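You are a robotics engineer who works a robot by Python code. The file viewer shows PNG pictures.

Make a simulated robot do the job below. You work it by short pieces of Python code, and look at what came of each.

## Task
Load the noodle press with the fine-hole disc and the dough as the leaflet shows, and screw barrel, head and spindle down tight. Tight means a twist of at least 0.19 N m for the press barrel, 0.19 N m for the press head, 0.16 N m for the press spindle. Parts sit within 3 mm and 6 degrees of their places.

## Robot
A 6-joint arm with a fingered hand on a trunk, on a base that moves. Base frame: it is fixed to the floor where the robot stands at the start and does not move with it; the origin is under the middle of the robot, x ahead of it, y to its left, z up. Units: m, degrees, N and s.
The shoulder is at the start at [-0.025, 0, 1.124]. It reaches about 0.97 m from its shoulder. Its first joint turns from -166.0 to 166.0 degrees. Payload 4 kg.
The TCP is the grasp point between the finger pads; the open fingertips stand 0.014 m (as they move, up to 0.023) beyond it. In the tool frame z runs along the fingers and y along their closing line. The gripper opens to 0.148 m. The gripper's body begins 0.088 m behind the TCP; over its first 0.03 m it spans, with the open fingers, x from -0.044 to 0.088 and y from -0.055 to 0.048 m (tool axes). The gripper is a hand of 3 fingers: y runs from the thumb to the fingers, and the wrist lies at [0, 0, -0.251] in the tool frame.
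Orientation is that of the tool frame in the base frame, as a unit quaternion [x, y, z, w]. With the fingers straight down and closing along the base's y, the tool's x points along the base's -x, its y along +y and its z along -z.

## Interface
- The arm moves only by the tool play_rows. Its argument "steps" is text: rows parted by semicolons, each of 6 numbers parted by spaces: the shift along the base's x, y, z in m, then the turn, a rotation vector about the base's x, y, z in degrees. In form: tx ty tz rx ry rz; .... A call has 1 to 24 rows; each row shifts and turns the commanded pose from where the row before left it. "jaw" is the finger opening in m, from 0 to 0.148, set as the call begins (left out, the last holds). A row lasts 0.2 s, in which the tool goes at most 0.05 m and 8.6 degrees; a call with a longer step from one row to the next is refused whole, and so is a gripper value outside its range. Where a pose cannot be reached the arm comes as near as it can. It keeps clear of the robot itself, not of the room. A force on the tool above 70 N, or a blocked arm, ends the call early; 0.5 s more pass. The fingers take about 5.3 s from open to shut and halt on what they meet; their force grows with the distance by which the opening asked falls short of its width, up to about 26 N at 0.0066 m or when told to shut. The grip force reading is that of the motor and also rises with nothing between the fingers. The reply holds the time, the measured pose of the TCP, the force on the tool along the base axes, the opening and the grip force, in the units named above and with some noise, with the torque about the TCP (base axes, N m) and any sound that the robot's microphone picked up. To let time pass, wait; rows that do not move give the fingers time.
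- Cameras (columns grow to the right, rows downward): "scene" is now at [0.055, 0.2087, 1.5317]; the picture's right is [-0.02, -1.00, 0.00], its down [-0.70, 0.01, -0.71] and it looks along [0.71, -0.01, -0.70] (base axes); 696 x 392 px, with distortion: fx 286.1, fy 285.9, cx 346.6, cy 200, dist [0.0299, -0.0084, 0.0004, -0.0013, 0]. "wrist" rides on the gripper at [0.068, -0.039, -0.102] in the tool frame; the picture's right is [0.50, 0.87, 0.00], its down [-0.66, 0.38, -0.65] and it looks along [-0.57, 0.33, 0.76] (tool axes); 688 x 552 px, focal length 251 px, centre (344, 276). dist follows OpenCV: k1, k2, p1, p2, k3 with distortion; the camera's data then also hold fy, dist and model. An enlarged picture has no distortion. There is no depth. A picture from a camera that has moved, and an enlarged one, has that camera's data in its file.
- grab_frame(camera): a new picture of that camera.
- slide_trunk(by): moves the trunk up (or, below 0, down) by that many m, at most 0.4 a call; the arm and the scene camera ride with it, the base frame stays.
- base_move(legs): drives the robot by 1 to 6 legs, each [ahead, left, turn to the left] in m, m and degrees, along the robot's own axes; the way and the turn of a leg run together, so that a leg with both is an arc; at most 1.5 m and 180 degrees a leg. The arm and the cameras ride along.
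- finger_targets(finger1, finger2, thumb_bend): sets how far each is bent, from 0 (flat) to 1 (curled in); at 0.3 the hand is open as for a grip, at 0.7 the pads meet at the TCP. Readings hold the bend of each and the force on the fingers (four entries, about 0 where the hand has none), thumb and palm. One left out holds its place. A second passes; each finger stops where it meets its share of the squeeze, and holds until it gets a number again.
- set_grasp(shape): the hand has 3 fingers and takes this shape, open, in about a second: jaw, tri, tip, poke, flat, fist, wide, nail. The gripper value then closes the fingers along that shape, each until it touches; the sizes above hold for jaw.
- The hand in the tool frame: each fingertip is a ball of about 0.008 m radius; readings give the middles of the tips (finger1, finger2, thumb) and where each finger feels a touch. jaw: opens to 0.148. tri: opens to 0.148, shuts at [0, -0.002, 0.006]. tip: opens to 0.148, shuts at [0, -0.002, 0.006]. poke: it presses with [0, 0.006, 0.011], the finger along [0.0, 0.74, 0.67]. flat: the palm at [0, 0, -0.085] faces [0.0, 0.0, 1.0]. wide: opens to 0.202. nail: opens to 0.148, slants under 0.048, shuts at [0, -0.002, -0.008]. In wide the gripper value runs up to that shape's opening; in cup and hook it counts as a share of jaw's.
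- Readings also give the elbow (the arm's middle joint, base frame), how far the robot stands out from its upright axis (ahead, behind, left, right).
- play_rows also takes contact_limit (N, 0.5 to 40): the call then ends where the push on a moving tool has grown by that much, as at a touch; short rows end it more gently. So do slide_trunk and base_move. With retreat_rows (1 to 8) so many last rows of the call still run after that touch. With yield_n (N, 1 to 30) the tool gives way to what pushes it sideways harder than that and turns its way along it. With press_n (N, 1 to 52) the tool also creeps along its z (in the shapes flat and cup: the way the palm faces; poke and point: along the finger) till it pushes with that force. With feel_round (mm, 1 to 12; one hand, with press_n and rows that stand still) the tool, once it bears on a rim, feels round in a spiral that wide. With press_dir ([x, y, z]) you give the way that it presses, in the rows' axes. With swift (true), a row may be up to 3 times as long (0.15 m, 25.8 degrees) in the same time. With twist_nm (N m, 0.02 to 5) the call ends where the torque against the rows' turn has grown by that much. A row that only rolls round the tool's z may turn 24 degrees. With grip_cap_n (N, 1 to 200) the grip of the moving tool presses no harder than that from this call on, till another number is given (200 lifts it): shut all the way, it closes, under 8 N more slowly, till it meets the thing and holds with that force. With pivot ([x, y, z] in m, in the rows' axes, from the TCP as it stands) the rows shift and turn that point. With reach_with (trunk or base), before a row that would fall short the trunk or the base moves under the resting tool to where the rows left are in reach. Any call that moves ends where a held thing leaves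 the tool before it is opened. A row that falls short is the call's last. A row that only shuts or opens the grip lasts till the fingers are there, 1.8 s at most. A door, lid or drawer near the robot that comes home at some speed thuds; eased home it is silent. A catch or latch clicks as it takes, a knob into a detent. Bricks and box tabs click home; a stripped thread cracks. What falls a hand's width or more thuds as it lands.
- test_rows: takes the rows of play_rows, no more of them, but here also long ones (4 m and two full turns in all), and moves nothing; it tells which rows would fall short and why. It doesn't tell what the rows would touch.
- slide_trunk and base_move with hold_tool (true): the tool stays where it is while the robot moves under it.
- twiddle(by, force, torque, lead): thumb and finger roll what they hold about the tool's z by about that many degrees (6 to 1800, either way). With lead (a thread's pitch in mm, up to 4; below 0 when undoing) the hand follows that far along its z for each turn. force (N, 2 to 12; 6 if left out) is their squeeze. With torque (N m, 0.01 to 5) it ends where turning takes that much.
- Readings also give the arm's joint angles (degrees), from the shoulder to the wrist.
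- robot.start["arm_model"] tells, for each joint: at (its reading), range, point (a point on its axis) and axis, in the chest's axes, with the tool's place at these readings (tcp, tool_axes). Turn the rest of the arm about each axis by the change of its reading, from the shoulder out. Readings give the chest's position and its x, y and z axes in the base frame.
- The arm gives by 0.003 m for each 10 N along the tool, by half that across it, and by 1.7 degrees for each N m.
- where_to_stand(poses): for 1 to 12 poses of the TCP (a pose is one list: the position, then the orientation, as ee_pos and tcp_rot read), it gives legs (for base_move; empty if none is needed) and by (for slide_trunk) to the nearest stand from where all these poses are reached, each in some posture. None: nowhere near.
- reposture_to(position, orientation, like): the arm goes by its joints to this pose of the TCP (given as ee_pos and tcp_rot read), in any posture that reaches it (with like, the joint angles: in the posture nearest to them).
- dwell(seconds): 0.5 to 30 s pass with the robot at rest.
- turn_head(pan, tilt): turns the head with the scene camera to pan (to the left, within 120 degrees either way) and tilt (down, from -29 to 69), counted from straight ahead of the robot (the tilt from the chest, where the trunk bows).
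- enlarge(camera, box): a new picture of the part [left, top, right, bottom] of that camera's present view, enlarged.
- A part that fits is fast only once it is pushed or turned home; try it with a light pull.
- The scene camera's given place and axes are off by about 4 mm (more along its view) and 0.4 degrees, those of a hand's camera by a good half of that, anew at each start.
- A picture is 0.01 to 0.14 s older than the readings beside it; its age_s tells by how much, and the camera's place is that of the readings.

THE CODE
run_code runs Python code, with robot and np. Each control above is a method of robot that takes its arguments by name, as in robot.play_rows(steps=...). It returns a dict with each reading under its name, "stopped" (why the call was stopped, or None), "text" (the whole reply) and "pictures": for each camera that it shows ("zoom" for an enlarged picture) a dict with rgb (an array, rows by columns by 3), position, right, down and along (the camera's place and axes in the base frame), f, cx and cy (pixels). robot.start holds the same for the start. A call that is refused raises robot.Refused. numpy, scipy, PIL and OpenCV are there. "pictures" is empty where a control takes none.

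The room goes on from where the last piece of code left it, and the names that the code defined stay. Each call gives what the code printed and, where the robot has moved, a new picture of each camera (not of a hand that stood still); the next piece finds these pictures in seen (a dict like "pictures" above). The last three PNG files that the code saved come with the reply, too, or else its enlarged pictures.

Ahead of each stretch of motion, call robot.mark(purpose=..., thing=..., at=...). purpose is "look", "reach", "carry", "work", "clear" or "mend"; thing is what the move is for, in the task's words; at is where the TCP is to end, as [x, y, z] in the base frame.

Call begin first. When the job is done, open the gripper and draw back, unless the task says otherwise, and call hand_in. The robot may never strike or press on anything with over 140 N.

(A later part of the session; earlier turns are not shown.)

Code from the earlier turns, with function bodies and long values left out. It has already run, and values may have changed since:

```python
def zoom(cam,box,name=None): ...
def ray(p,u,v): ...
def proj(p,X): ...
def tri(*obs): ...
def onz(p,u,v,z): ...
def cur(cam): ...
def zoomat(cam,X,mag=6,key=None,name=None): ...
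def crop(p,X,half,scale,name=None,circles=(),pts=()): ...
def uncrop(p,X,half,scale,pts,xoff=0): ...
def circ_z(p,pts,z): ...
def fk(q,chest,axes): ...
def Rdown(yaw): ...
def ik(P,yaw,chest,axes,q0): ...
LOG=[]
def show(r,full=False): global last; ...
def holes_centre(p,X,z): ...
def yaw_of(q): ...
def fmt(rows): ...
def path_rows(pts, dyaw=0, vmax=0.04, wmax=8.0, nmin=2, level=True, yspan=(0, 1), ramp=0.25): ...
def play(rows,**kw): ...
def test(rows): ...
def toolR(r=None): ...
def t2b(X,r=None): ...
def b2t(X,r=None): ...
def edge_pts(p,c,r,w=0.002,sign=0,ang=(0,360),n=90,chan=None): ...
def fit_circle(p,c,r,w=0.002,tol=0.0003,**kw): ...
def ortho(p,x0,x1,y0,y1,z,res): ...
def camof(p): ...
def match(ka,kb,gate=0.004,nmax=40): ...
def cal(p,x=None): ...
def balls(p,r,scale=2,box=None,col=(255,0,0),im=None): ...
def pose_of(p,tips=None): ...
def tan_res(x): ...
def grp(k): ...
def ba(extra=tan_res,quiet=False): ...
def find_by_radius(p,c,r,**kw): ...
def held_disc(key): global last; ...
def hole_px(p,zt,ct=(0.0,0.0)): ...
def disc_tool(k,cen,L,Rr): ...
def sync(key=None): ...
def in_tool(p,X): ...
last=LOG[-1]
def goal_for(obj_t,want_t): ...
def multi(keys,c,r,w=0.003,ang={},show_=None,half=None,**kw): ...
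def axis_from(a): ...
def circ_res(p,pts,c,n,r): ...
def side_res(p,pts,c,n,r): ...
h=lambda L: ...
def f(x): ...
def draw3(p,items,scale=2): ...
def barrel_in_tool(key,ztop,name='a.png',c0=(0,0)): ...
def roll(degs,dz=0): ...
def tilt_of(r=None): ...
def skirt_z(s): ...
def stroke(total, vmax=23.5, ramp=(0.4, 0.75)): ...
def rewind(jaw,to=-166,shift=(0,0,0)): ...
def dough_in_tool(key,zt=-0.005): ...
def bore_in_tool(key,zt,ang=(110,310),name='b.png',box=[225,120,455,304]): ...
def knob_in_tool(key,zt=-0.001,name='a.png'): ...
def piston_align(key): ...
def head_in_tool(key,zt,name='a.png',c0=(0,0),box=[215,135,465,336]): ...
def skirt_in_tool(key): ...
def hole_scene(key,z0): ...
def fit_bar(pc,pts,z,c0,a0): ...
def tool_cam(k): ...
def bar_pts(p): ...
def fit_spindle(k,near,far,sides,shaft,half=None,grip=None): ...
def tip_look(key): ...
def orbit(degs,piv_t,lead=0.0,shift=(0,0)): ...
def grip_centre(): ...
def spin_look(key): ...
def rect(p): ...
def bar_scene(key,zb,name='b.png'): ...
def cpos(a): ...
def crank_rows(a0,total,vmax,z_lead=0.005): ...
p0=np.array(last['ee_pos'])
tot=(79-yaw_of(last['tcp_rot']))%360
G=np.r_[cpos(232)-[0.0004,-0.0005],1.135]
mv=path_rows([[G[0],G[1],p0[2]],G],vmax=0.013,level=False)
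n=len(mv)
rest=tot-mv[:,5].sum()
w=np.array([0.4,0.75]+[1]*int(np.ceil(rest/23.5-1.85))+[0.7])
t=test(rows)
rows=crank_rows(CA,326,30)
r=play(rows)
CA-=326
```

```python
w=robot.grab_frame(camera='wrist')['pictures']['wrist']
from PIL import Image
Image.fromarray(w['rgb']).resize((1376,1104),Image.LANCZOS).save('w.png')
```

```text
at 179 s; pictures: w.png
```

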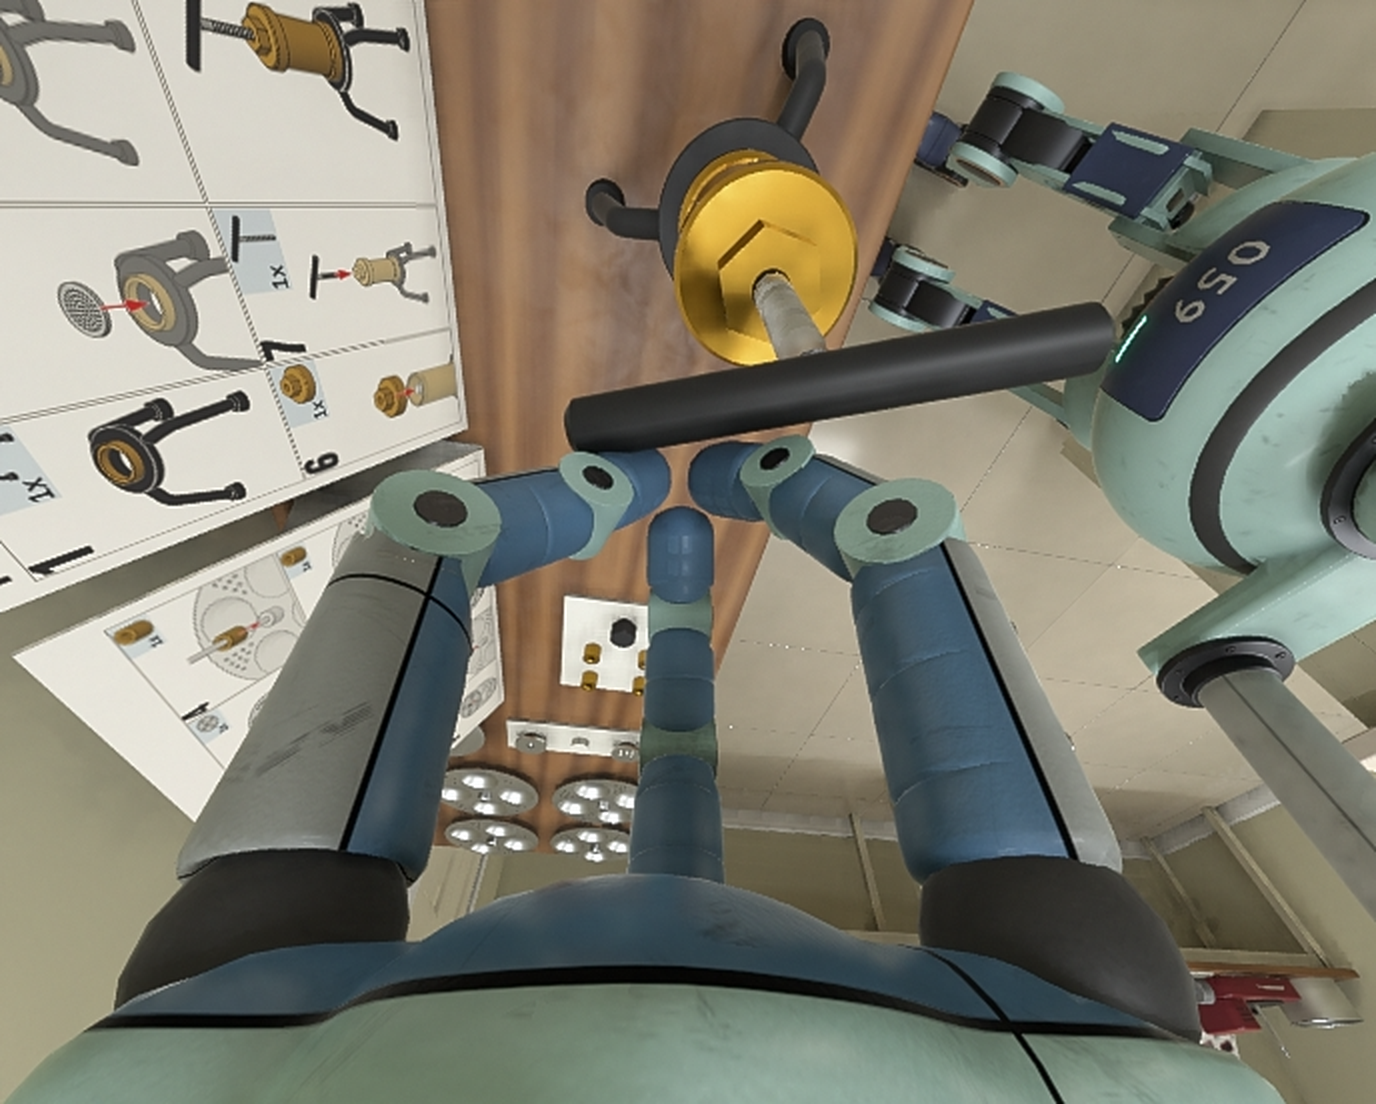

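```python
wc=cal(w)
def ray(p,u,v):
    d=np.array(p['along'])+(u-p['cx'])/p['f']*np.array(p['right'])+(v-p['cy'])/p['f']*np.array(p['down']);return np.array(p['position']),d
for zb in (1.116,1.118,1.1195,1.121,1.123):
    E=[]
    for u,v in ((568/2-.5,427/2-.5),(1111/2-.5,336/2-.5)):
        o,d=ray(wc,u,v);E.append(o+d*(zb-o[2])/d[2])
    E=np.array(E);dd=E[0]-E[1];print(zb,E.mean(0).round(4),np.linalg.norm(dd).round(4),np.degrees(np.arctan2(dd[1],dd[0])).round(1))
print(yaw_of(last['tcp_rot']),tilt_of())
# earlier wrist turning on the spindle
for L in LOG[-22:]:
    print(L['time'],L['ee_pos'],round(yaw_of(L['tcp_rot']),1),L['width'],L['ft_force'],L['wrist_torque'],L['joint angles'][-1],L.get('touch'))
```

```text
1.116 [ 0.5824 -0.0864  1.116 ] 0.1153 29.5
1.118 [ 0.5832 -0.087   1.118 ] 0.1132 29.5
1.1195 [ 0.5838 -0.0875  1.1195] 0.1115 29.5
1.121 [ 0.5844 -0.0879  1.121 ] 0.1099 29.5
1.123 [ 0.5852 -0.0885  1.123 ] 0.1077 29.5
79.28834991428963 [-0.15  0.18]
121.5 [0.5829, -0.0858, 1.0195] 84.7 0.0762 [0.2, 0.7, -0.2] [-0.03, -0.02, -0.01] -166.2 None
123.1 [0.5832, -0.0858, 1.0194] 84.6 0.0608 [1.1, -0.2, -0.1] [0.01, 0.04, 0.02] -166.0 [[0.0286, 0.0166, 0.0061], [-0.0287, 0.0155, 0.0061], [-0.0001, -0.0327, 0.0062]]
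128.3 [0.5833, -0.0861, 1.0152] 112.3 0.0614 [-0.6, -0.2, 3.1] [-0.05, -0.02, 0.02] 166.2 [[0.03, 0.0162, 0.0044], [-0.0275, 0.0155, 0.0052], [0.0, -0.0327, 0.0065]]
132.0 [0.5837, -0.0849, 1.0163] -11.1 0.0762 [0.4, -0.9, 1.3] [-0.02, -0.01, 0.01] -70.5 None
133.3 [0.5837, -0.0851, 1.0161] -11.6 0.0626 [-0.6, -0.8, 0.4] [0.01, 0.0, 0.01] -70.2 [[0.0289, 0.0158, 0.0043], [-0.0279, 0.0161, 0.0046], [-0.0005, -0.0338, 0.0064]]
135.4 [0.5837, -0.085, 1.0155] -58.6 0.0624 [-1.8, 1.7, 0.3] [0.03, 0.03, 0.03] -22.9 [[0.0284, 0.0158, 0.0045], [-0.0294, 0.0162, 0.0047], [-0.0015, -0.0337, 0.0059]]
136.4 [0.584, -0.0853, 1.0152] -62.5 0.0624 [-0.6, 0.4, 2.2] [0.01, 0.0, 0.3] -18.8 [[0.0281, 0.0142, 0.0052], [-0.0281, 0.0167, 0.005], [0.0012, -0.0349, 0.0057]]
137.8 [0.5839, -0.0861, 1.015] -63.1 0.0725 [0.2, 0.0, 0.3] [-0.02, 0.0, -0.02] -18.2 None
141.8 [0.7378, -0.339, 0.9486] 39.0 0.0727 [-0.1, -0.2, 0.4] [-0.01, 0.01, 0.01] -148.5 None
143.5 [0.7386, -0.3368, 0.8709] 38.9 0.0672 [-1.1, -0.8, -0.3] [0.01, 0.03, -0.03] -148.8 None
146.1 [0.7381, -0.3387, 0.8676] 38.9 0.0051 [1.0, -0.1, -0.7] [-0.08, -0.01, 0.02] -148.9 [[0.0047, 0.0039, 0.0063], [-0.0065, 0.0049, 0.0056], [-0.0012, -0.0027, 0.0063]]
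148.8 [0.7394, -0.3382, 0.9233] 38.9 0.0051 [0.3, 0.4, -1.4] [0.0, 0.01, -0.03] -148.7 [[0.0052, 0.005, 0.006], [-0.0056, 0.0051, 0.0057], [-0.0006, -0.0031, 0.0062]]
153.3 [0.583, -0.0879, 1.1112] 85.1 0.0051 [0.1, 0.2, -1.2] [0.01, -0.01, 0.01] -167.2 [[0.0051, 0.0047, 0.0062], [-0.0059, 0.0057, 0.006], [-0.001, -0.0031, 0.0061]]
154.4 [0.5847, -0.0873, 1.0976] 85.0 0.0051 [0.0, -0.5, -0.6] [0.0, 0.02, 0.01] -166.6 [[0.0037, 0.0053, 0.0063], [-0.0075, 0.0053, 0.0059], [-0.0017, -0.0028, 0.0055]]
155.8 [0.586, -0.0881, 1.0925] 85.0 0.0058 [1.9, -3.9, -1.6] [-0.03, -0.02, -0.02] -166.5 [[0.0045, 0.0037, 0.0056], [-0.0064, 0.0052, 0.0054], [-0.0016, -0.0039, 0.0062]]
158.2 [0.5804, -0.0856, 1.0904] -80.0 0.006 [-0.6, -1.9, -0.2] [0.01, 0.0, 0.02] -1.4 [[0.0053, 0.0042, 0.0047], [-0.0057, 0.0054, 0.0057], [-0.001, -0.0029, 0.0061]]
160.7 [0.5862, -0.0861, 1.088] 112.7 0.0057 [0.4, -1.3, -0.3] [-0.04, 0.0, 0.03] 165.5 [[0.0048, 0.004, 0.0053], [-0.0056, 0.0049, 0.005], [-0.0018, -0.0036, 0.0061]]
165.0 [0.5831, -0.0858, 1.1612] 118.4 0.0658 [-0.3, -0.2, -0.9] [0.02, -0.01, -0.03] 159.9 None
169.4 [0.5575, -0.1215, 1.1341] 79.4 0.0047 [-0.2, 0.5, -0.2] [0.0, 0.03, 0.0] -166.0 None
172.5 [0.6188, -0.063, 1.1313] 79.1 0.0046 [-0.8, 2.4, 1.0] [0.02, -0.01, -0.03] -158.5 [[0.0236, 0.0111, 0.0014], None, None]
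175.9 [0.619, -0.0648, 1.1273] 79.1 0.0046 [-1.2, 1.9, 1.7] [-0.01, 0.04, -0.05] -158.6 [[0.0225, 0.0114, 0.0016], None, None]
179.3 [0.6019, -0.0481, 1.1215] 79.3 0.006 [-1.0, 0.1, 0.6] [-0.02, -0.01, -0.03] -156.0 [None, None, [0.0072, -0.0217, 0.0005]]
at 179 s; pictures: none, as the robot has not moved
```

```python
AXS=np.array([0.5832,-0.0865])
y0=yaw_of(last['tcp_rot']);Y=87.0
off=Rdown(Y).apply([-0.0008,0.002,0])[:2];T=AXS-off;print(T)
p=np.array(last['ee_pos']);away=np.array([np.cos(np.radians(119.5)),np.sin(np.radians(119.5)),0])
robot.mark(purpose='reach',thing='press spindle',at=[float(T[0]),float(T[1]),1.079])
# rise first, then glide over the axis while the fingers open
W=[p]
zs=[0.008,0.021,0.030,0.035,0.037,0.038,0.037,0.036,0.034,0.033,0.032]
fr=[0,0,0.02,0.10,0.25,0.44,0.64,0.81,0.93,0.99,1.0]
aw=[0.002,0.003,0.003,0.002,0.001,0,0,0,0,0,0]
for z_,f_,a_ in zip(zs,fr,aw):
    W.append(np.r_[p[:2]+(T-p[:2])*f_,p[2]+z_]+away*a_)
W=np.array(W);dy=np.diff(np.r_[0,fr])*(Y-y0)
rows=np.c_[np.diff(W,axis=0),np.zeros((11,2)),dy]
print(robot.test_rows(steps=fmt(rows))['text'][:300])
r=play(rows,jaw=0.070)
print(yaw_of(last['tcp_rot']),tilt_of())
a=bar_scene('bs12',1.120)
```

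```text
[ 0.5852 -0.0874]
every row is in reach
fingertips at the last pose, as now bent (base frame): [[0.578, -0.098, 1.149], [0.579, -0.079, 1.148], [0.597, -0.089, 1.149]]
time: 181.7 | ee_pos: [0.5848, -0.0871, 1.1552] | tcp_rot: [-0.686, 0.727, -0.001, 0.0] | ft_force: [0.6, -0.6, 0.2] | wrist_torque: [-0.01, -0.02, 0.02] | width: 0.0696 | finger_force: 0.0 | finger forces: [0.0, 0.0, 0.0, 0.0, 0.0, 0.0] | fingertips: [[0.0369, 0.0212, 0.0066], [-0.0369, 0.0205, 0.0064], [0.0003, -0.0424, 0.0064]] | joint angles: [-8.3, 3.4, 0.0, 98.6, -1.3, 70.4, -168.5] | joints allow a turn about the tool's z of: [340.0, 0.0]
86.67591222247701 [-0.08 -0.08]
bar azimuth 27.0 0.9
at 182 s; pictures: scene, wrist, b.png
```

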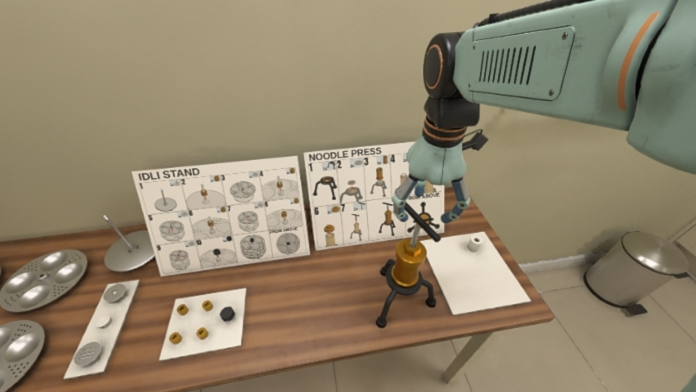

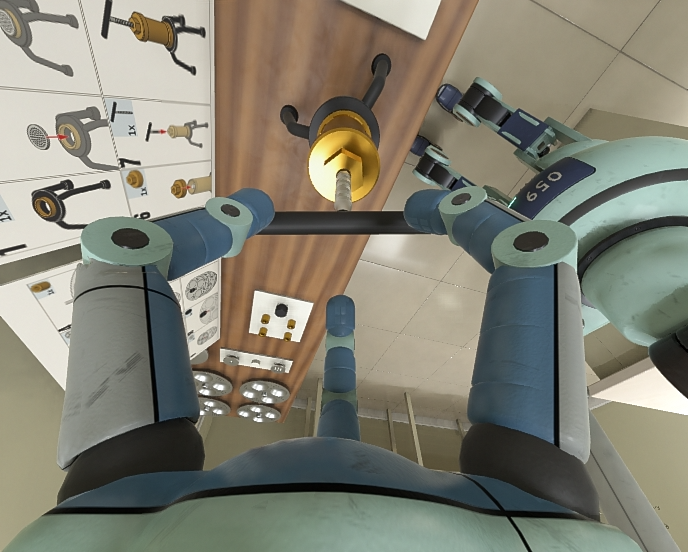

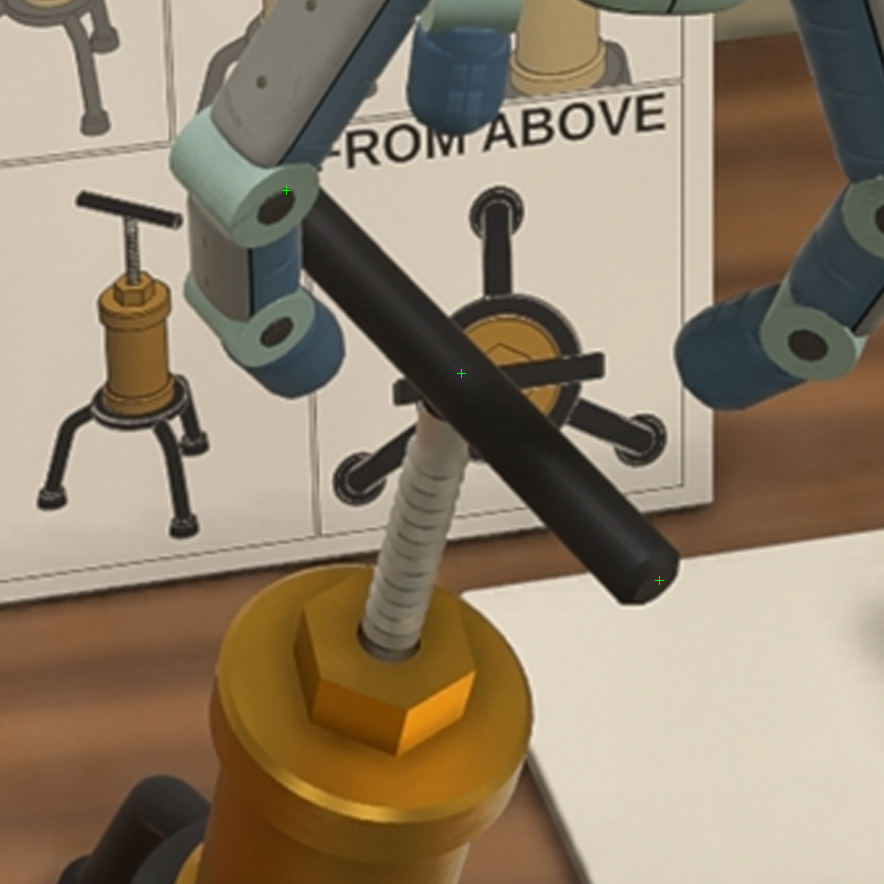

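```python
dz=last['ee_pos'][2]-1.079
wts=np.array([0.006,0.014,0.018,0.018,0.014,0.006]);wts*=dz/wts.sum()
r=play([[0,0,-d,0,0,0] for d in wts])
if not r['stopped'] and np.linalg.norm(r['ft_force'])<4 and max(r['finger forces'])<1:
    r=play([[0]*6]*12,jaw=0,grip_cap_n=12)
    print('grip centre',grip_centre() if all(t is not None for t in last['touch']) else None)
s=zoomat('scene',[0.584,-0.087,1.08],4,'bs13');crop(cal(s),[0.5827,-0.0872,1.09],170,2.6,'b.png')
```

```text
time: 183.4 | ee_pos: [0.5842, -0.0884, 1.0799] | tcp_rot: [-0.686, 0.727, -0.001, -0.001] | ft_force: [0.4, -0.1, 0.3] | wrist_torque: [0.0, 0.0, -0.02] | width: 0.0695 | finger_force: 0.0 | finger forces: [0.0, 0.1, 0.0, 0.0, 0.0, 0.1] | fingertips: [[0.0369, 0.0212, 0.0066], [-0.0369, 0.0205, 0.0064], [0.0003, -0.0424, 0.0064]] | joint angles: [-8.1, 7.0, 0.0, 106.7, -1.4, 58.7, -168.4] | joints allow a turn about the tool's z of: [340.0, 0.0]
time: 188.1 | ee_pos: [0.5858, -0.0874, 1.0774] | tcp_rot: [-0.686, 0.727, -0.001, -0.001] | ft_force: [-0.9, -1.1, 0.9] | mean force: [-0.01, -0.41, -0.02] | wrist_torque: [0.01, 0.02, 0.01] | width: 0.0057 | finger_force: 8.3 | finger forces: [7.0, 7.8, 0.1, 0.0, 7.5, 0.1] | fingertips: [[0.0095, 0.0052, 0.0057], [-0.0119, 0.0068, 0.0064], [-0.0002, -0.0099, 0.0054]] | touch: [[0.0049, 0.0028, 0.0066], [-0.0071, 0.0035, 0.0065], [-0.0006, -0.005, 0.0052]] | joint angles: [-8.0, 7.0, 0.0, 106.8, -1.4, 58.5, -168.4] | joints allow a turn about the tool's z of: [340.0, 0.0]
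grip centre [-0.0012  0.0011]
at 188 s; pictures: scene, wrist, b.png
```

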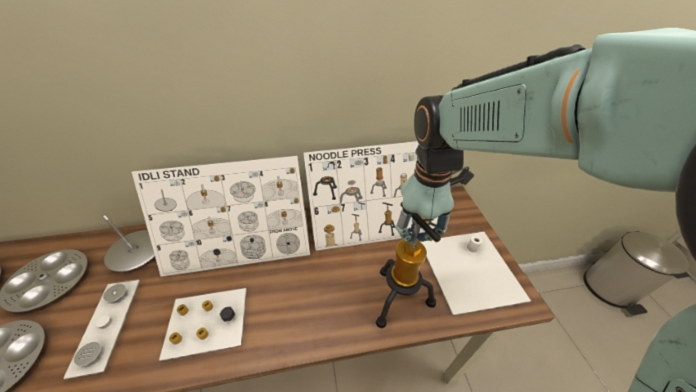

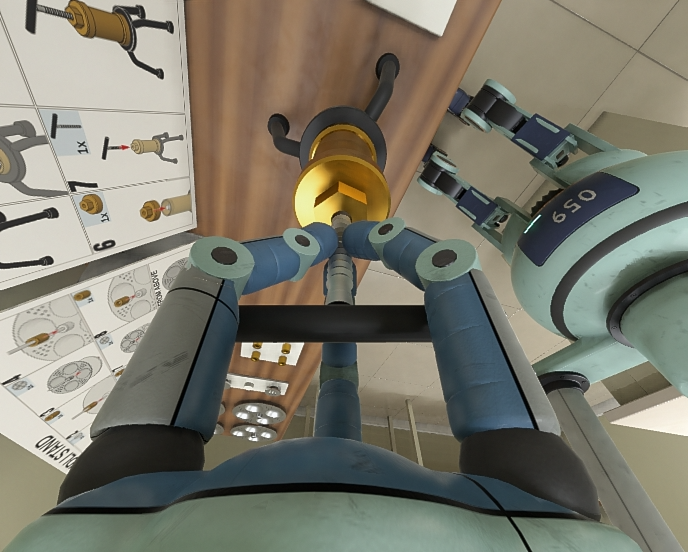

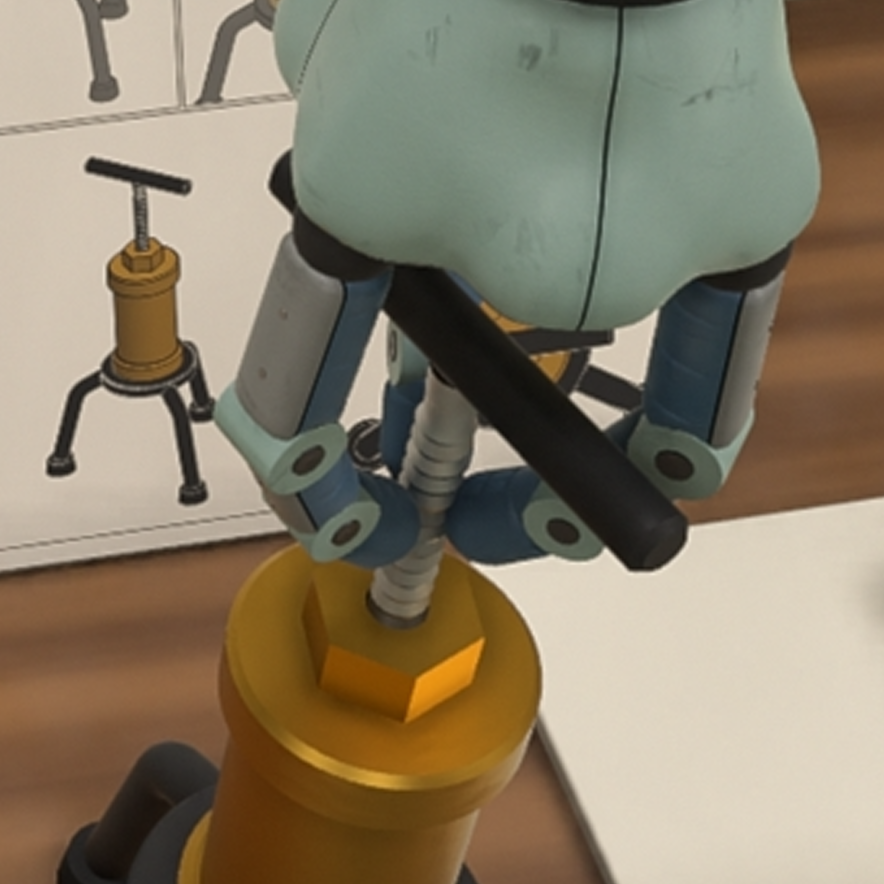

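```python
robot.mark(purpose='work',thing='press spindle',at=[0.5835,-0.0865,1.0738])
piv=grip_centre()
degs=[8,15,20,20,20,20,20,16,11]+[7.5]*15
rows=orbit(degs,piv,0.005,(-0.0005,0))
r=play(rows,press_n=3,twist_nm=0.14)
print(r['stopped'],yaw_of(last['tcp_rot']))
s=zoomat('scene',[0.584,-0.087,1.08],4,'bs14');crop(cal(s),[0.5827,-0.0872,1.09],170,2.6,'b.png')
```

```text
time: 193.1 | ee_pos: [0.5838, -0.0846, 1.0741] | tcp_rot: [0.971, 0.241, -0.001, 0.001] | ft_force: [1.6, 1.1, 0.7] | wrist_torque: [-0.03, 0.0, 0.1] | width: 0.0062 | finger_force: 12.1 | finger forces: [12.9, 12.2, 0.1, 0.0, 10.9, 0.0] | fingertips: [[0.0095, 0.0052, 0.0057], [-0.0113, 0.0067, 0.0062], [0.0002, -0.0096, 0.0062]] | touch: [[0.004, 0.0039, 0.0057], [-0.0062, 0.0049, 0.006], [-0.0001, -0.0035, 0.0057]] | joint angles: [-8.5, 7.3, 0.0, 107.1, -1.5, 58.1, 71.0] | joints allow a turn about the tool's z of: [100.0, -240.0] | stopped in row 22: the torque grew by the amount asked; the commanded pose is now the measured one
stopped in row 22: the torque grew by the amount asked; the commanded pose is now the measured one -152.12197128068226
at 193 s; pictures: scene, wrist, b.png
```

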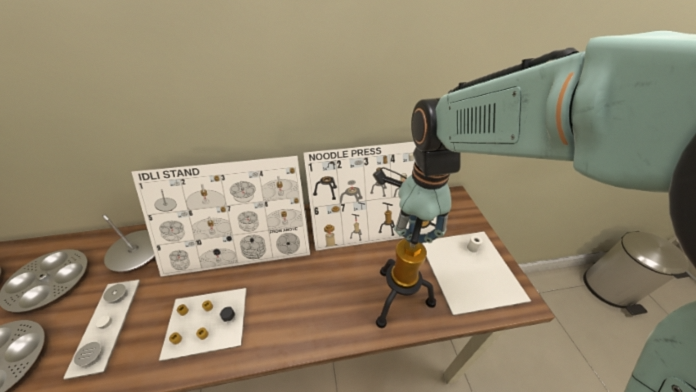

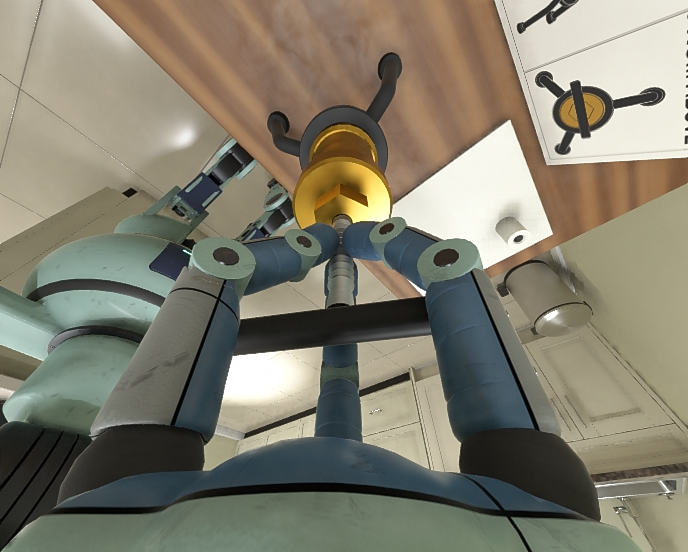

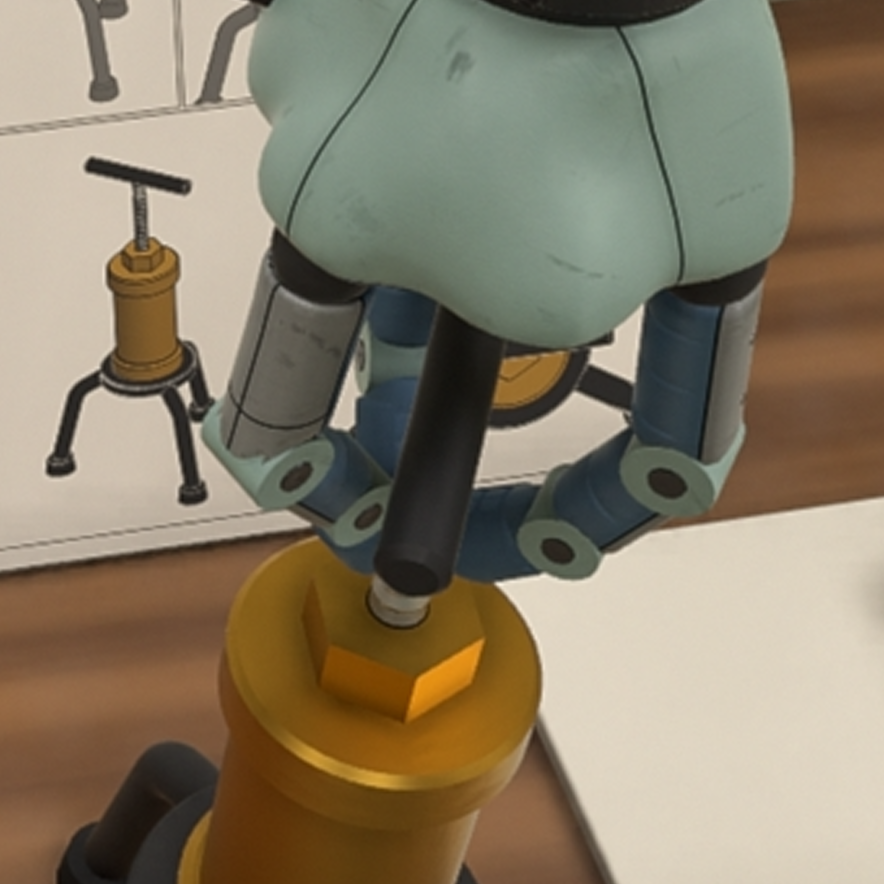

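```python
r=play(roll([1.25]*10),twist_nm=0.16)
print(r['stopped'],yaw_of(last['tcp_rot']))
s=zoomat('scene',[0.584,-0.087,1.08],4,'bs15');crop(cal(s),[0.5827,-0.0872,1.09],170,2.6,'b.png')
```

```text
time: 194.5 | ee_pos: [0.584, -0.0844, 1.0742] | tcp_rot: [0.977, 0.212, -0.003, 0.001] | ft_force: [0.1, 0.2, -0.7] | wrist_torque: [-0.07, 0.03, 0.15] | width: 0.0061 | finger_force: 12.1 | finger forces: [13.8, 12.3, 0.2, 0.0, 10.5, 0.1] | fingertips: [[0.0095, 0.0052, 0.0057], [-0.0113, 0.0067, 0.0062], [0.0002, -0.0096, 0.0062]] | touch: [[0.0041, 0.0041, 0.0058], [-0.0057, 0.0054, 0.0061], [0.0003, -0.0036, 0.0054]] | joint angles: [-8.5, 7.5, 0.0, 106.9, -1.5, 58.3, 74.3] | joints allow a turn about the tool's z of: [90.0, -240.0] | stopped in row 4: the torque grew by the amount asked; the commanded pose is now the measured one
stopped in row 4: the torque grew by the amount asked; the commanded pose is now the measured one -155.5142808549944
at 195 s; pictures: scene, wrist, b.png
```

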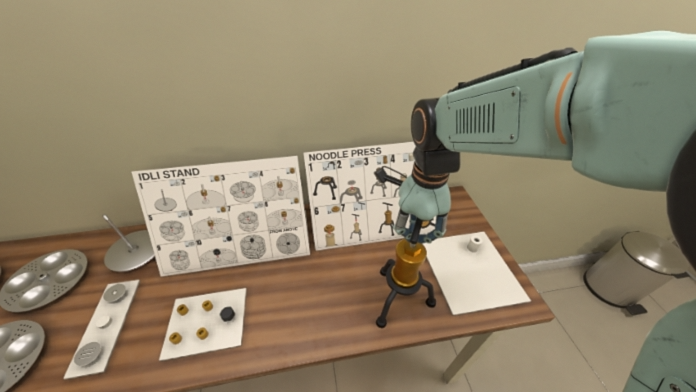

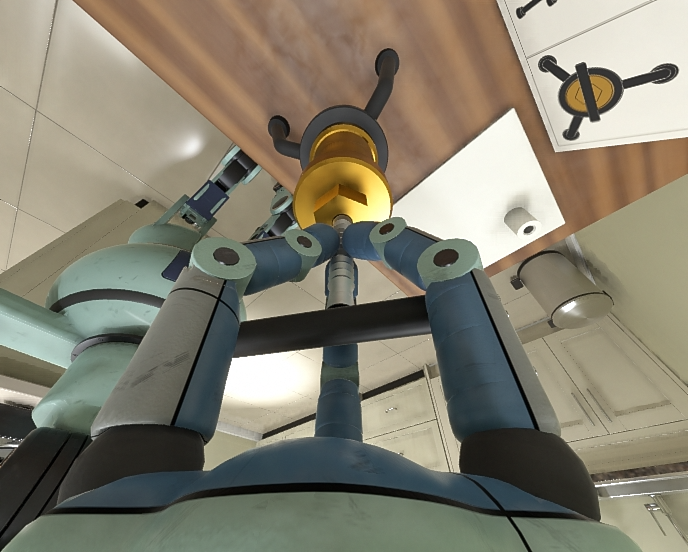

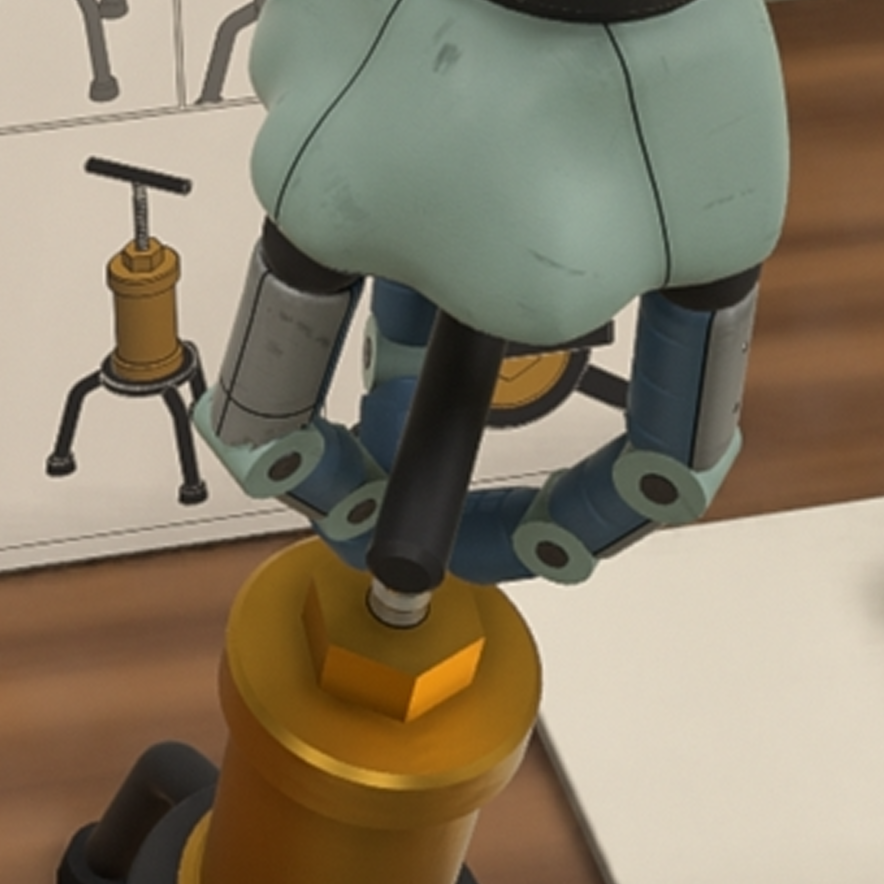

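```python
r=play(roll([1.25,1.25])+[[0]*6]*2,twist_nm=0.25)
print(r['stopped'],yaw_of(last['tcp_rot']))
tq=[]
for i in range(4):
    g=robot.grab_frame(camera='scene')
    if 'wrist_torque' in g: tq.append(g['wrist_torque'])
print(tq)
s=zoomat('scene',[0.584,-0.087,1.08],4,'bs16');crop(cal(s),[0.5827,-0.0872,1.09],170,2.6,'b.png')
```

```text
time: 195.4 | ee_pos: [0.5841, -0.0843, 1.0741] | tcp_rot: [0.981, 0.194, -0.001, 0.0] | ft_force: [0.9, 0.0, 0.0] | mean force: [0.46, 0.02, -0.1] | wrist_torque: [-0.17, 0.02, 0.24] | width: 0.0062 | finger_force: 11.9 | finger forces: [15.3, 12.9, 0.1, 0.0, 9.9, 0.1] | fingertips: [[0.0095, 0.0052, 0.0057], [-0.0113, 0.0067, 0.0062], [0.0002, -0.0096, 0.0062]] | touch: [[0.0034, 0.0043, 0.0059], [-0.0073, 0.0048, 0.0064], [0.0001, -0.0042, 0.0058]] | joint angles: [-8.5, 7.5, 0.0, 106.8, -1.4, 58.4, 76.4] | joints allow a turn about the tool's z of: [90.0, -250.0]
None -157.6273414049457
[]
at 195 s; pictures: scene, wrist, b.png
```

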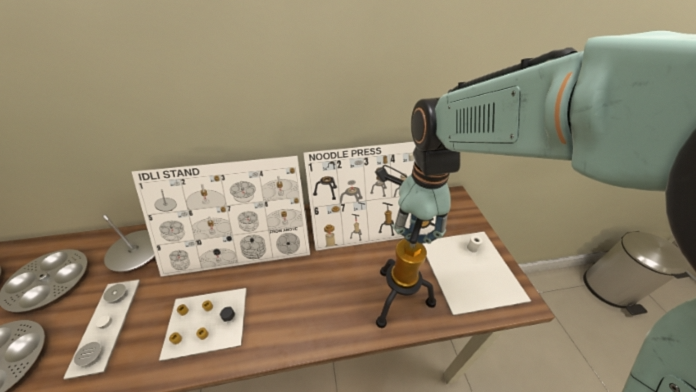

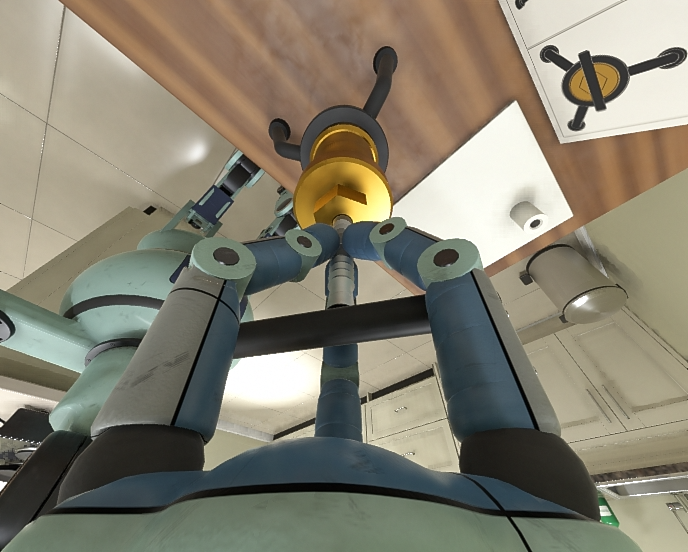

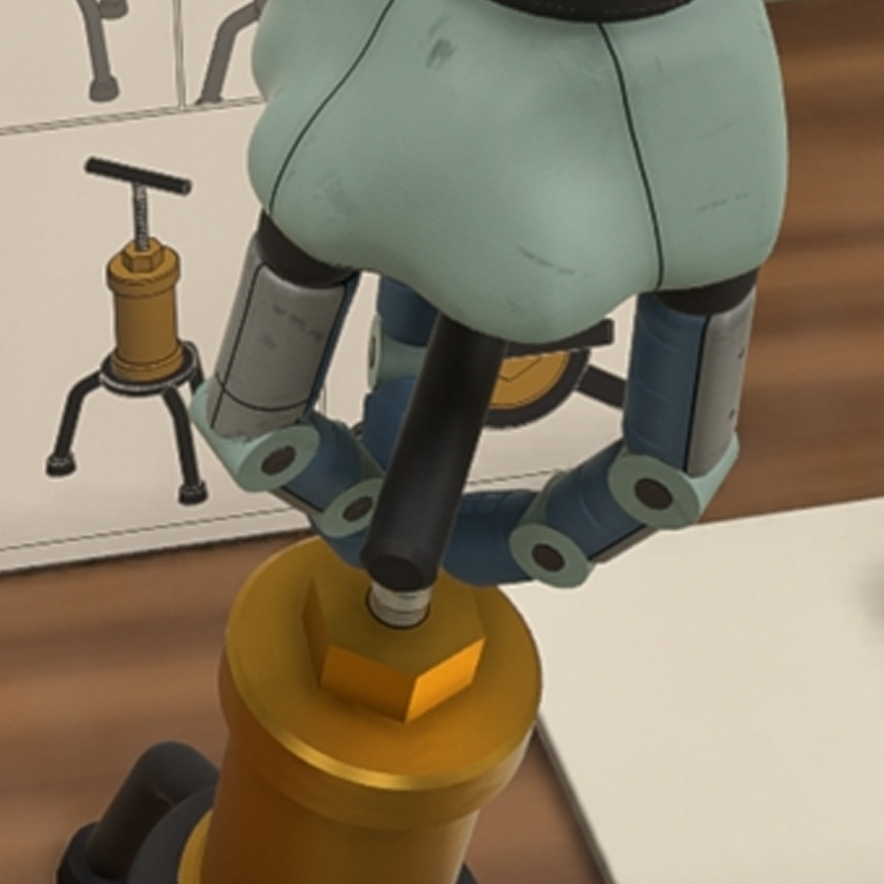

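```python
r=play(roll([1.0])+[[0]*6],twist_nm=0.2)
print(r['stopped'],yaw_of(last['tcp_rot']))
print(r['text'])
wc=cal(r['pictures']['wrist']) if 'wrist' in r['pictures'] else None
s=zoomat('scene',[0.584,-0.087,1.08],4,'bs17');crop(cal(s),[0.5827,-0.0872,1.09],170,2.6,'b.png')
```

```text
time: 195.9 | ee_pos: [0.5841, -0.0844, 1.0741] | tcp_rot: [0.983, 0.185, -0.005, 0.003] | ft_force: [0.7, 0.9, -0.4] | wrist_torque: [-0.17, 0.04, 0.25] | width: 0.0062 | finger_force: 11.3 | finger forces: [15.4, 12.8, 0.1, 0.1, 10.2, 0.0] | fingertips: [[0.0095, 0.0052, 0.0057], [-0.0113, 0.0067, 0.0062], [0.0002, -0.0096, 0.0062]] | touch: [[0.0037, 0.0045, 0.0061], [-0.0072, 0.0052, 0.006], [0.0002, -0.004, 0.006]] | joint angles: [-8.7, 7.6, 0.0, 106.7, -1.8, 58.5, 77.8] | joints allow a turn about the tool's z of: [90.0, -250.0]
None -158.6832769955903
time: 195.9
ee_pos: [0.5841, -0.0844, 1.0741]
tcp_rot: [0.983, 0.185, -0.005, 0.003]
ft_force: [0.7, 0.9, -0.4]
wrist_torque: [-0.17, 0.04, 0.25]
width: 0.0062
finger_force: 11.3
shape: jaw
bend: [0.69, 0.67, 0.69]
finger forces: [15.4, 12.8, 0.1, 0.1, 10.2, 0.0]
fingertips: [[0.0095, 0.0052, 0.0057], [-0.0113, 0.0067, 0.0062], [0.0002, -0.0096, 0.0062]]
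touch: [[0.0037, 0.0045, 0.0061], [-0.0072, 0.0052, 0.006], [0.0002, -0.004, 0.006]]
joint angles: [-8.7, 7.6, 0.0, 106.7, -1.8, 58.5, 77.8]
elbow: [0.2753, -0.1267, 1.4756]
joints allow a turn about the tool's z of: [90.0, -250.0]
trunk travel left (down, up): [-0.274, 0.043]
robot x, y, heading: [0.1679, -0.1421, -0.4]
stands out: [0.492, 0.279, 0.336, 0.26]
chest position: [0.111, -0.1421, 1.1274]
chest axes: [[0.991, -0.0077, -0.1334], [0.0077, 1.0, -0.0001], [0.1334, -0.001, 0.9911]]
head pan, tilt: [-0.9, 44.5]
at 196 s; pictures: scene, wrist, b.png
```

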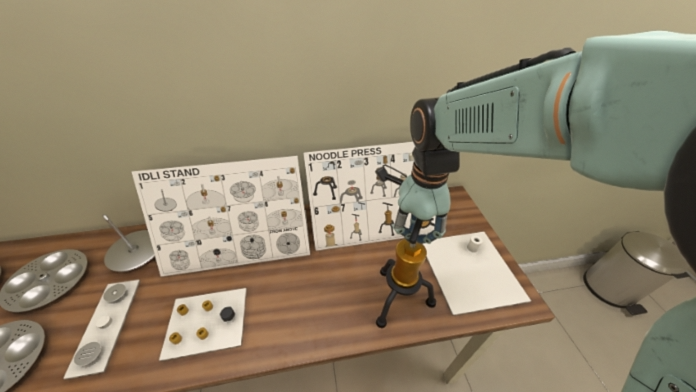

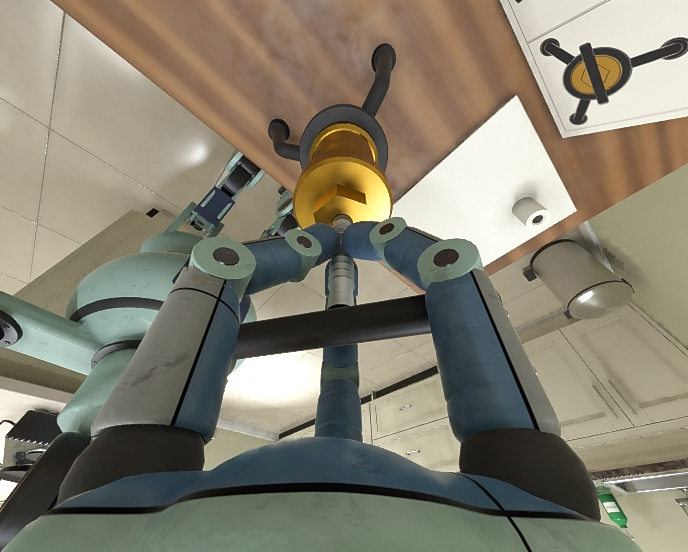

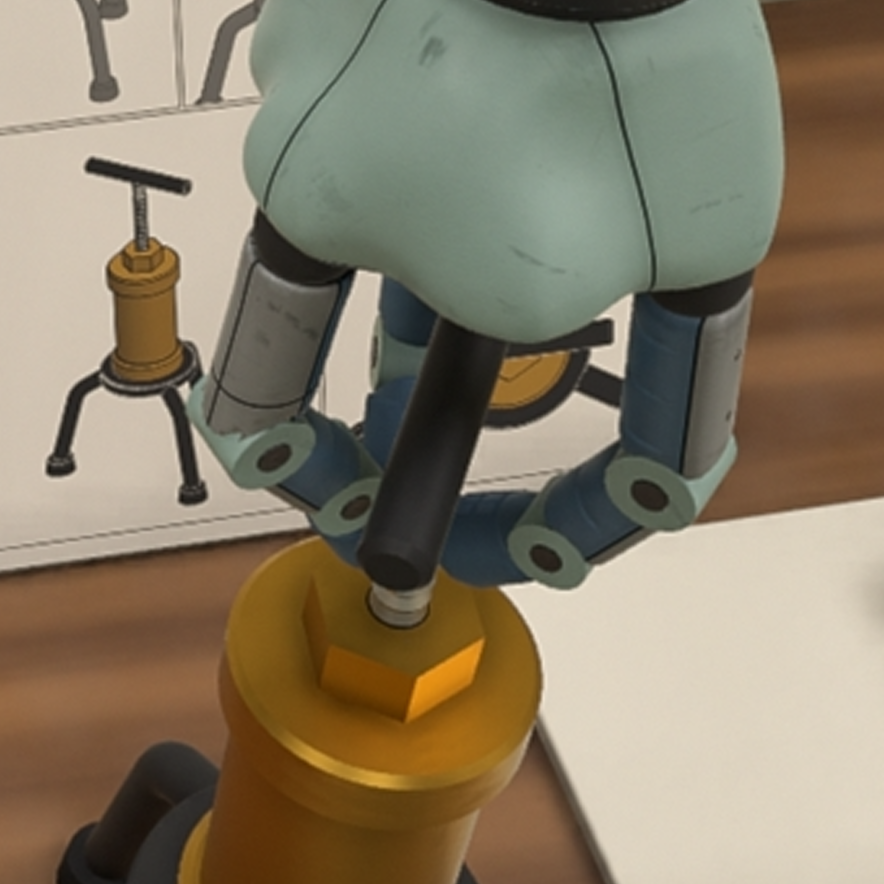

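```python
E=[]
for u,v in ((241,340),(427,315)):
    o,d=ray(wc,u,v);E.append(o+d*(1.116-o[2])/d[2])
dd=E[0]-E[1];baz=np.degrees(np.arctan2(dd[1],dd[0]));y0=yaw_of(last['tcp_rot']);back=(baz-y0+30)%60-30
gc=grip_centre();sh=(toolR()@np.r_[gc,0])[:2];print('bar',baz,'back',back,'gc',gc,'shift',sh)
assert 4<back<14
robot.mark(purpose='clear',thing='press spindle',at=[0.50,-0.087,1.22])
w_=np.array([0,0,0,0.06,0.14,0.2,0.22,0.2,0.12,0.06,0.0])
rows=[[sh[0]*f,sh[1]*f,0,0,0,back*f] for f in w_]
r=play(rows,jaw=0.072)
print(yaw_of(last['tcp_rot']),tilt_of())
```

```text
Traceback (most recent call last):
  File "code102", line 3, in <module>
    o,d=ray(wc,u,v);E.append(o+d*(1.116-o[2])/d[2])
        ~~~^^^^^^^^
  File "code95", line 3, in ray
    d=np.array(p['along'])+(u-p['cx'])/p['f']*np.array(p['right'])+(v-p['cy'])/p['f']*np.array(p['down']);return np.array(p['position']),d
               ~^^^^^^^^^
TypeError: 'NoneType' object is not subscriptable
at 196 s; pictures: none, as the robot has not moved
```

```python
wc=cal(robot.grab_frame(camera='wrist')['pictures']['wrist'])
E=[]
for u,v in ((241,340),(427,315)):
    o,d=ray(wc,u,v);E.append(o+d*(1.116-o[2])/d[2])
dd=E[0]-E[1];baz=np.degrees(np.arctan2(dd[1],dd[0]));y0=yaw_of(last['tcp_rot']);back=(baz-y0+30)%60-30
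gc=grip_centre();sh=(toolR()@np.r_[gc,0])[:2];print('bar',baz,'back',back,'gc',gc,'shift',sh)
assert 4<back<14
robot.mark(purpose='clear',thing='press spindle',at=[0.50,-0.087,1.22])
w_=np.array([0,0,0,0.06,0.14,0.2,0.22,0.2,0.12,0.06,0.0])
rows=[[sh[0]*f,sh[1]*f,0,0,0,back*f] for f in w_]
r=play(rows,jaw=0.072)
print(yaw_of(last['tcp_rot']),tilt_of())
```

```text
bar 154.20838520108776 back 12.891662196678055 gc [-0.0018  0.0019] shift [-0.001  -0.0024]
time: 199.3 | ee_pos: [0.5827, -0.0879, 1.0746] | tcp_rot: [0.957, 0.289, -0.002, 0.0] | ft_force: [0.8, 0.3, -0.3] | wrist_torque: [0.01, -0.01, 0.01] | width: 0.0716 | finger_force: 0.0 | finger forces: [0.0, 0.0, 0.1, 0.0, 0.0, 0.0] | fingertips: [[0.0382, 0.0218, 0.0069], [-0.0375, 0.0219, 0.0064], [0.0003, -0.0447, 0.0063]] | joint angles: [-8.2, 7.3, 0.0, 107.1, -1.5, 58.4, 64.9] | joints allow a turn about the tool's z of: [100.0, -230.0]
-146.39290396122044 [-0.07  0.22]
at 199 s; pictures: scene, wrist
```

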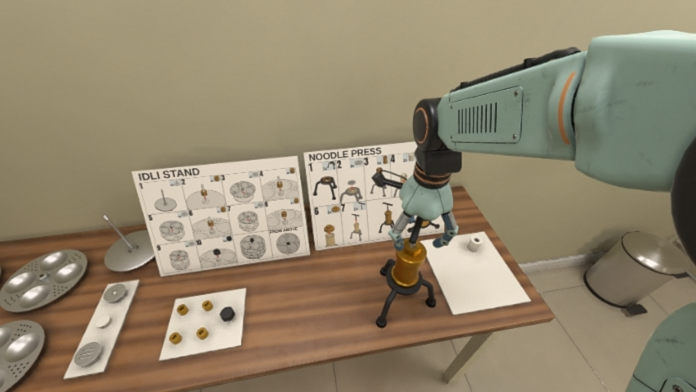

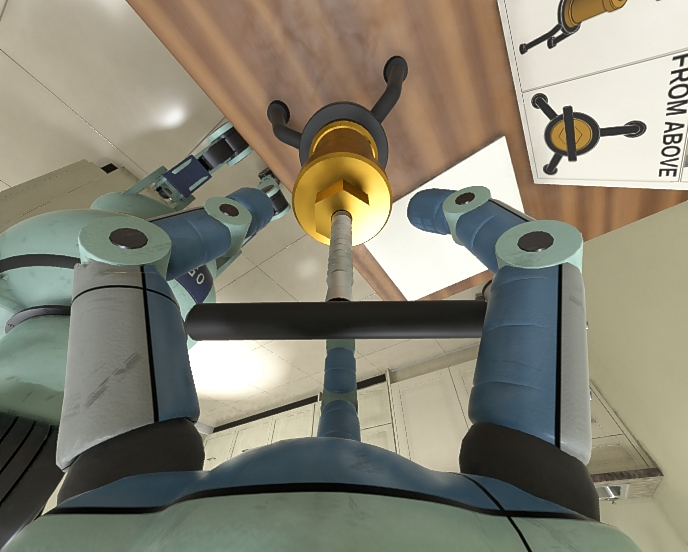

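```python
p=np.array(last['ee_pos'])
rows=path_rows([p+[0,0,0.05],p+[0,0,0.10],p+[0,0,0.14],[0.50,-0.087,1.22]],0,vmax=0.028,level=False)
C=p+np.cumsum(rows[:,:3],0);print(C.round(4))
t=robot.test_rows(steps=fmt(rows))['text'];print(t[:200])
assert t.startswith('every row') and np.all(np.linalg.norm(C[C[:,2]<1.148,:2]-p[:2],axis=1)<0.0006)
r=play(rows)
a=bar_scene('final1',1.116)
s=zoomat('scene',[0.584,-0.087,0.98],3,'final2','a.png')
```

```text
[[ 0.5827 -0.0879  1.0792]
 [ 0.5827 -0.0879  1.0932]
 [ 0.5827 -0.0879  1.1161]
 [ 0.5827 -0.0879  1.1417]
 [ 0.5827 -0.0879  1.1673]
 [ 0.5827 -0.0879  1.1928]
 [ 0.5661 -0.0877  1.2096]
 [ 0.5413 -0.0874  1.2156]
 [ 0.5185 -0.0872  1.2185]
 [ 0.5046 -0.0871  1.2197]
 [ 0.5    -0.087   1.22  ]]
every row is in reach
fingertips at the last pose, as now bent (base frame): [[0.544, -0.083, 1.214], [0.482, -0.125, 1.214], [0.476, -0.049, 1.214]]
time: 201.8 | ee_pos: [0.5008, -0.0854, 1.2198] | tcp_rot: [0.957, 0.289, -0.001, 0.001] | ft_force: [0.1, -0.7, 0.8] | wrist_torque: [0.01, 0.01, 0.02] | width: 0.0716 | finger_force: 0.1 | finger forces: [0.1, 0.1, 0.0, 0.1, 0.0, 0.1] | fingertips: [[0.0382, 0.0218, 0.0069], [-0.0375, 0.0219, 0.0064], [0.0003, -0.0447, 0.0063]] | joint angles: [-11.2, -10.5, 0.0, 104.2, -1.7, 79.0, 67.4] | joints allow a turn about the tool's z of: [100.0, -240.0]
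bar azimuth 149.0 0.24
at 202 s; pictures: scene, wrist, b.png, a.png
```

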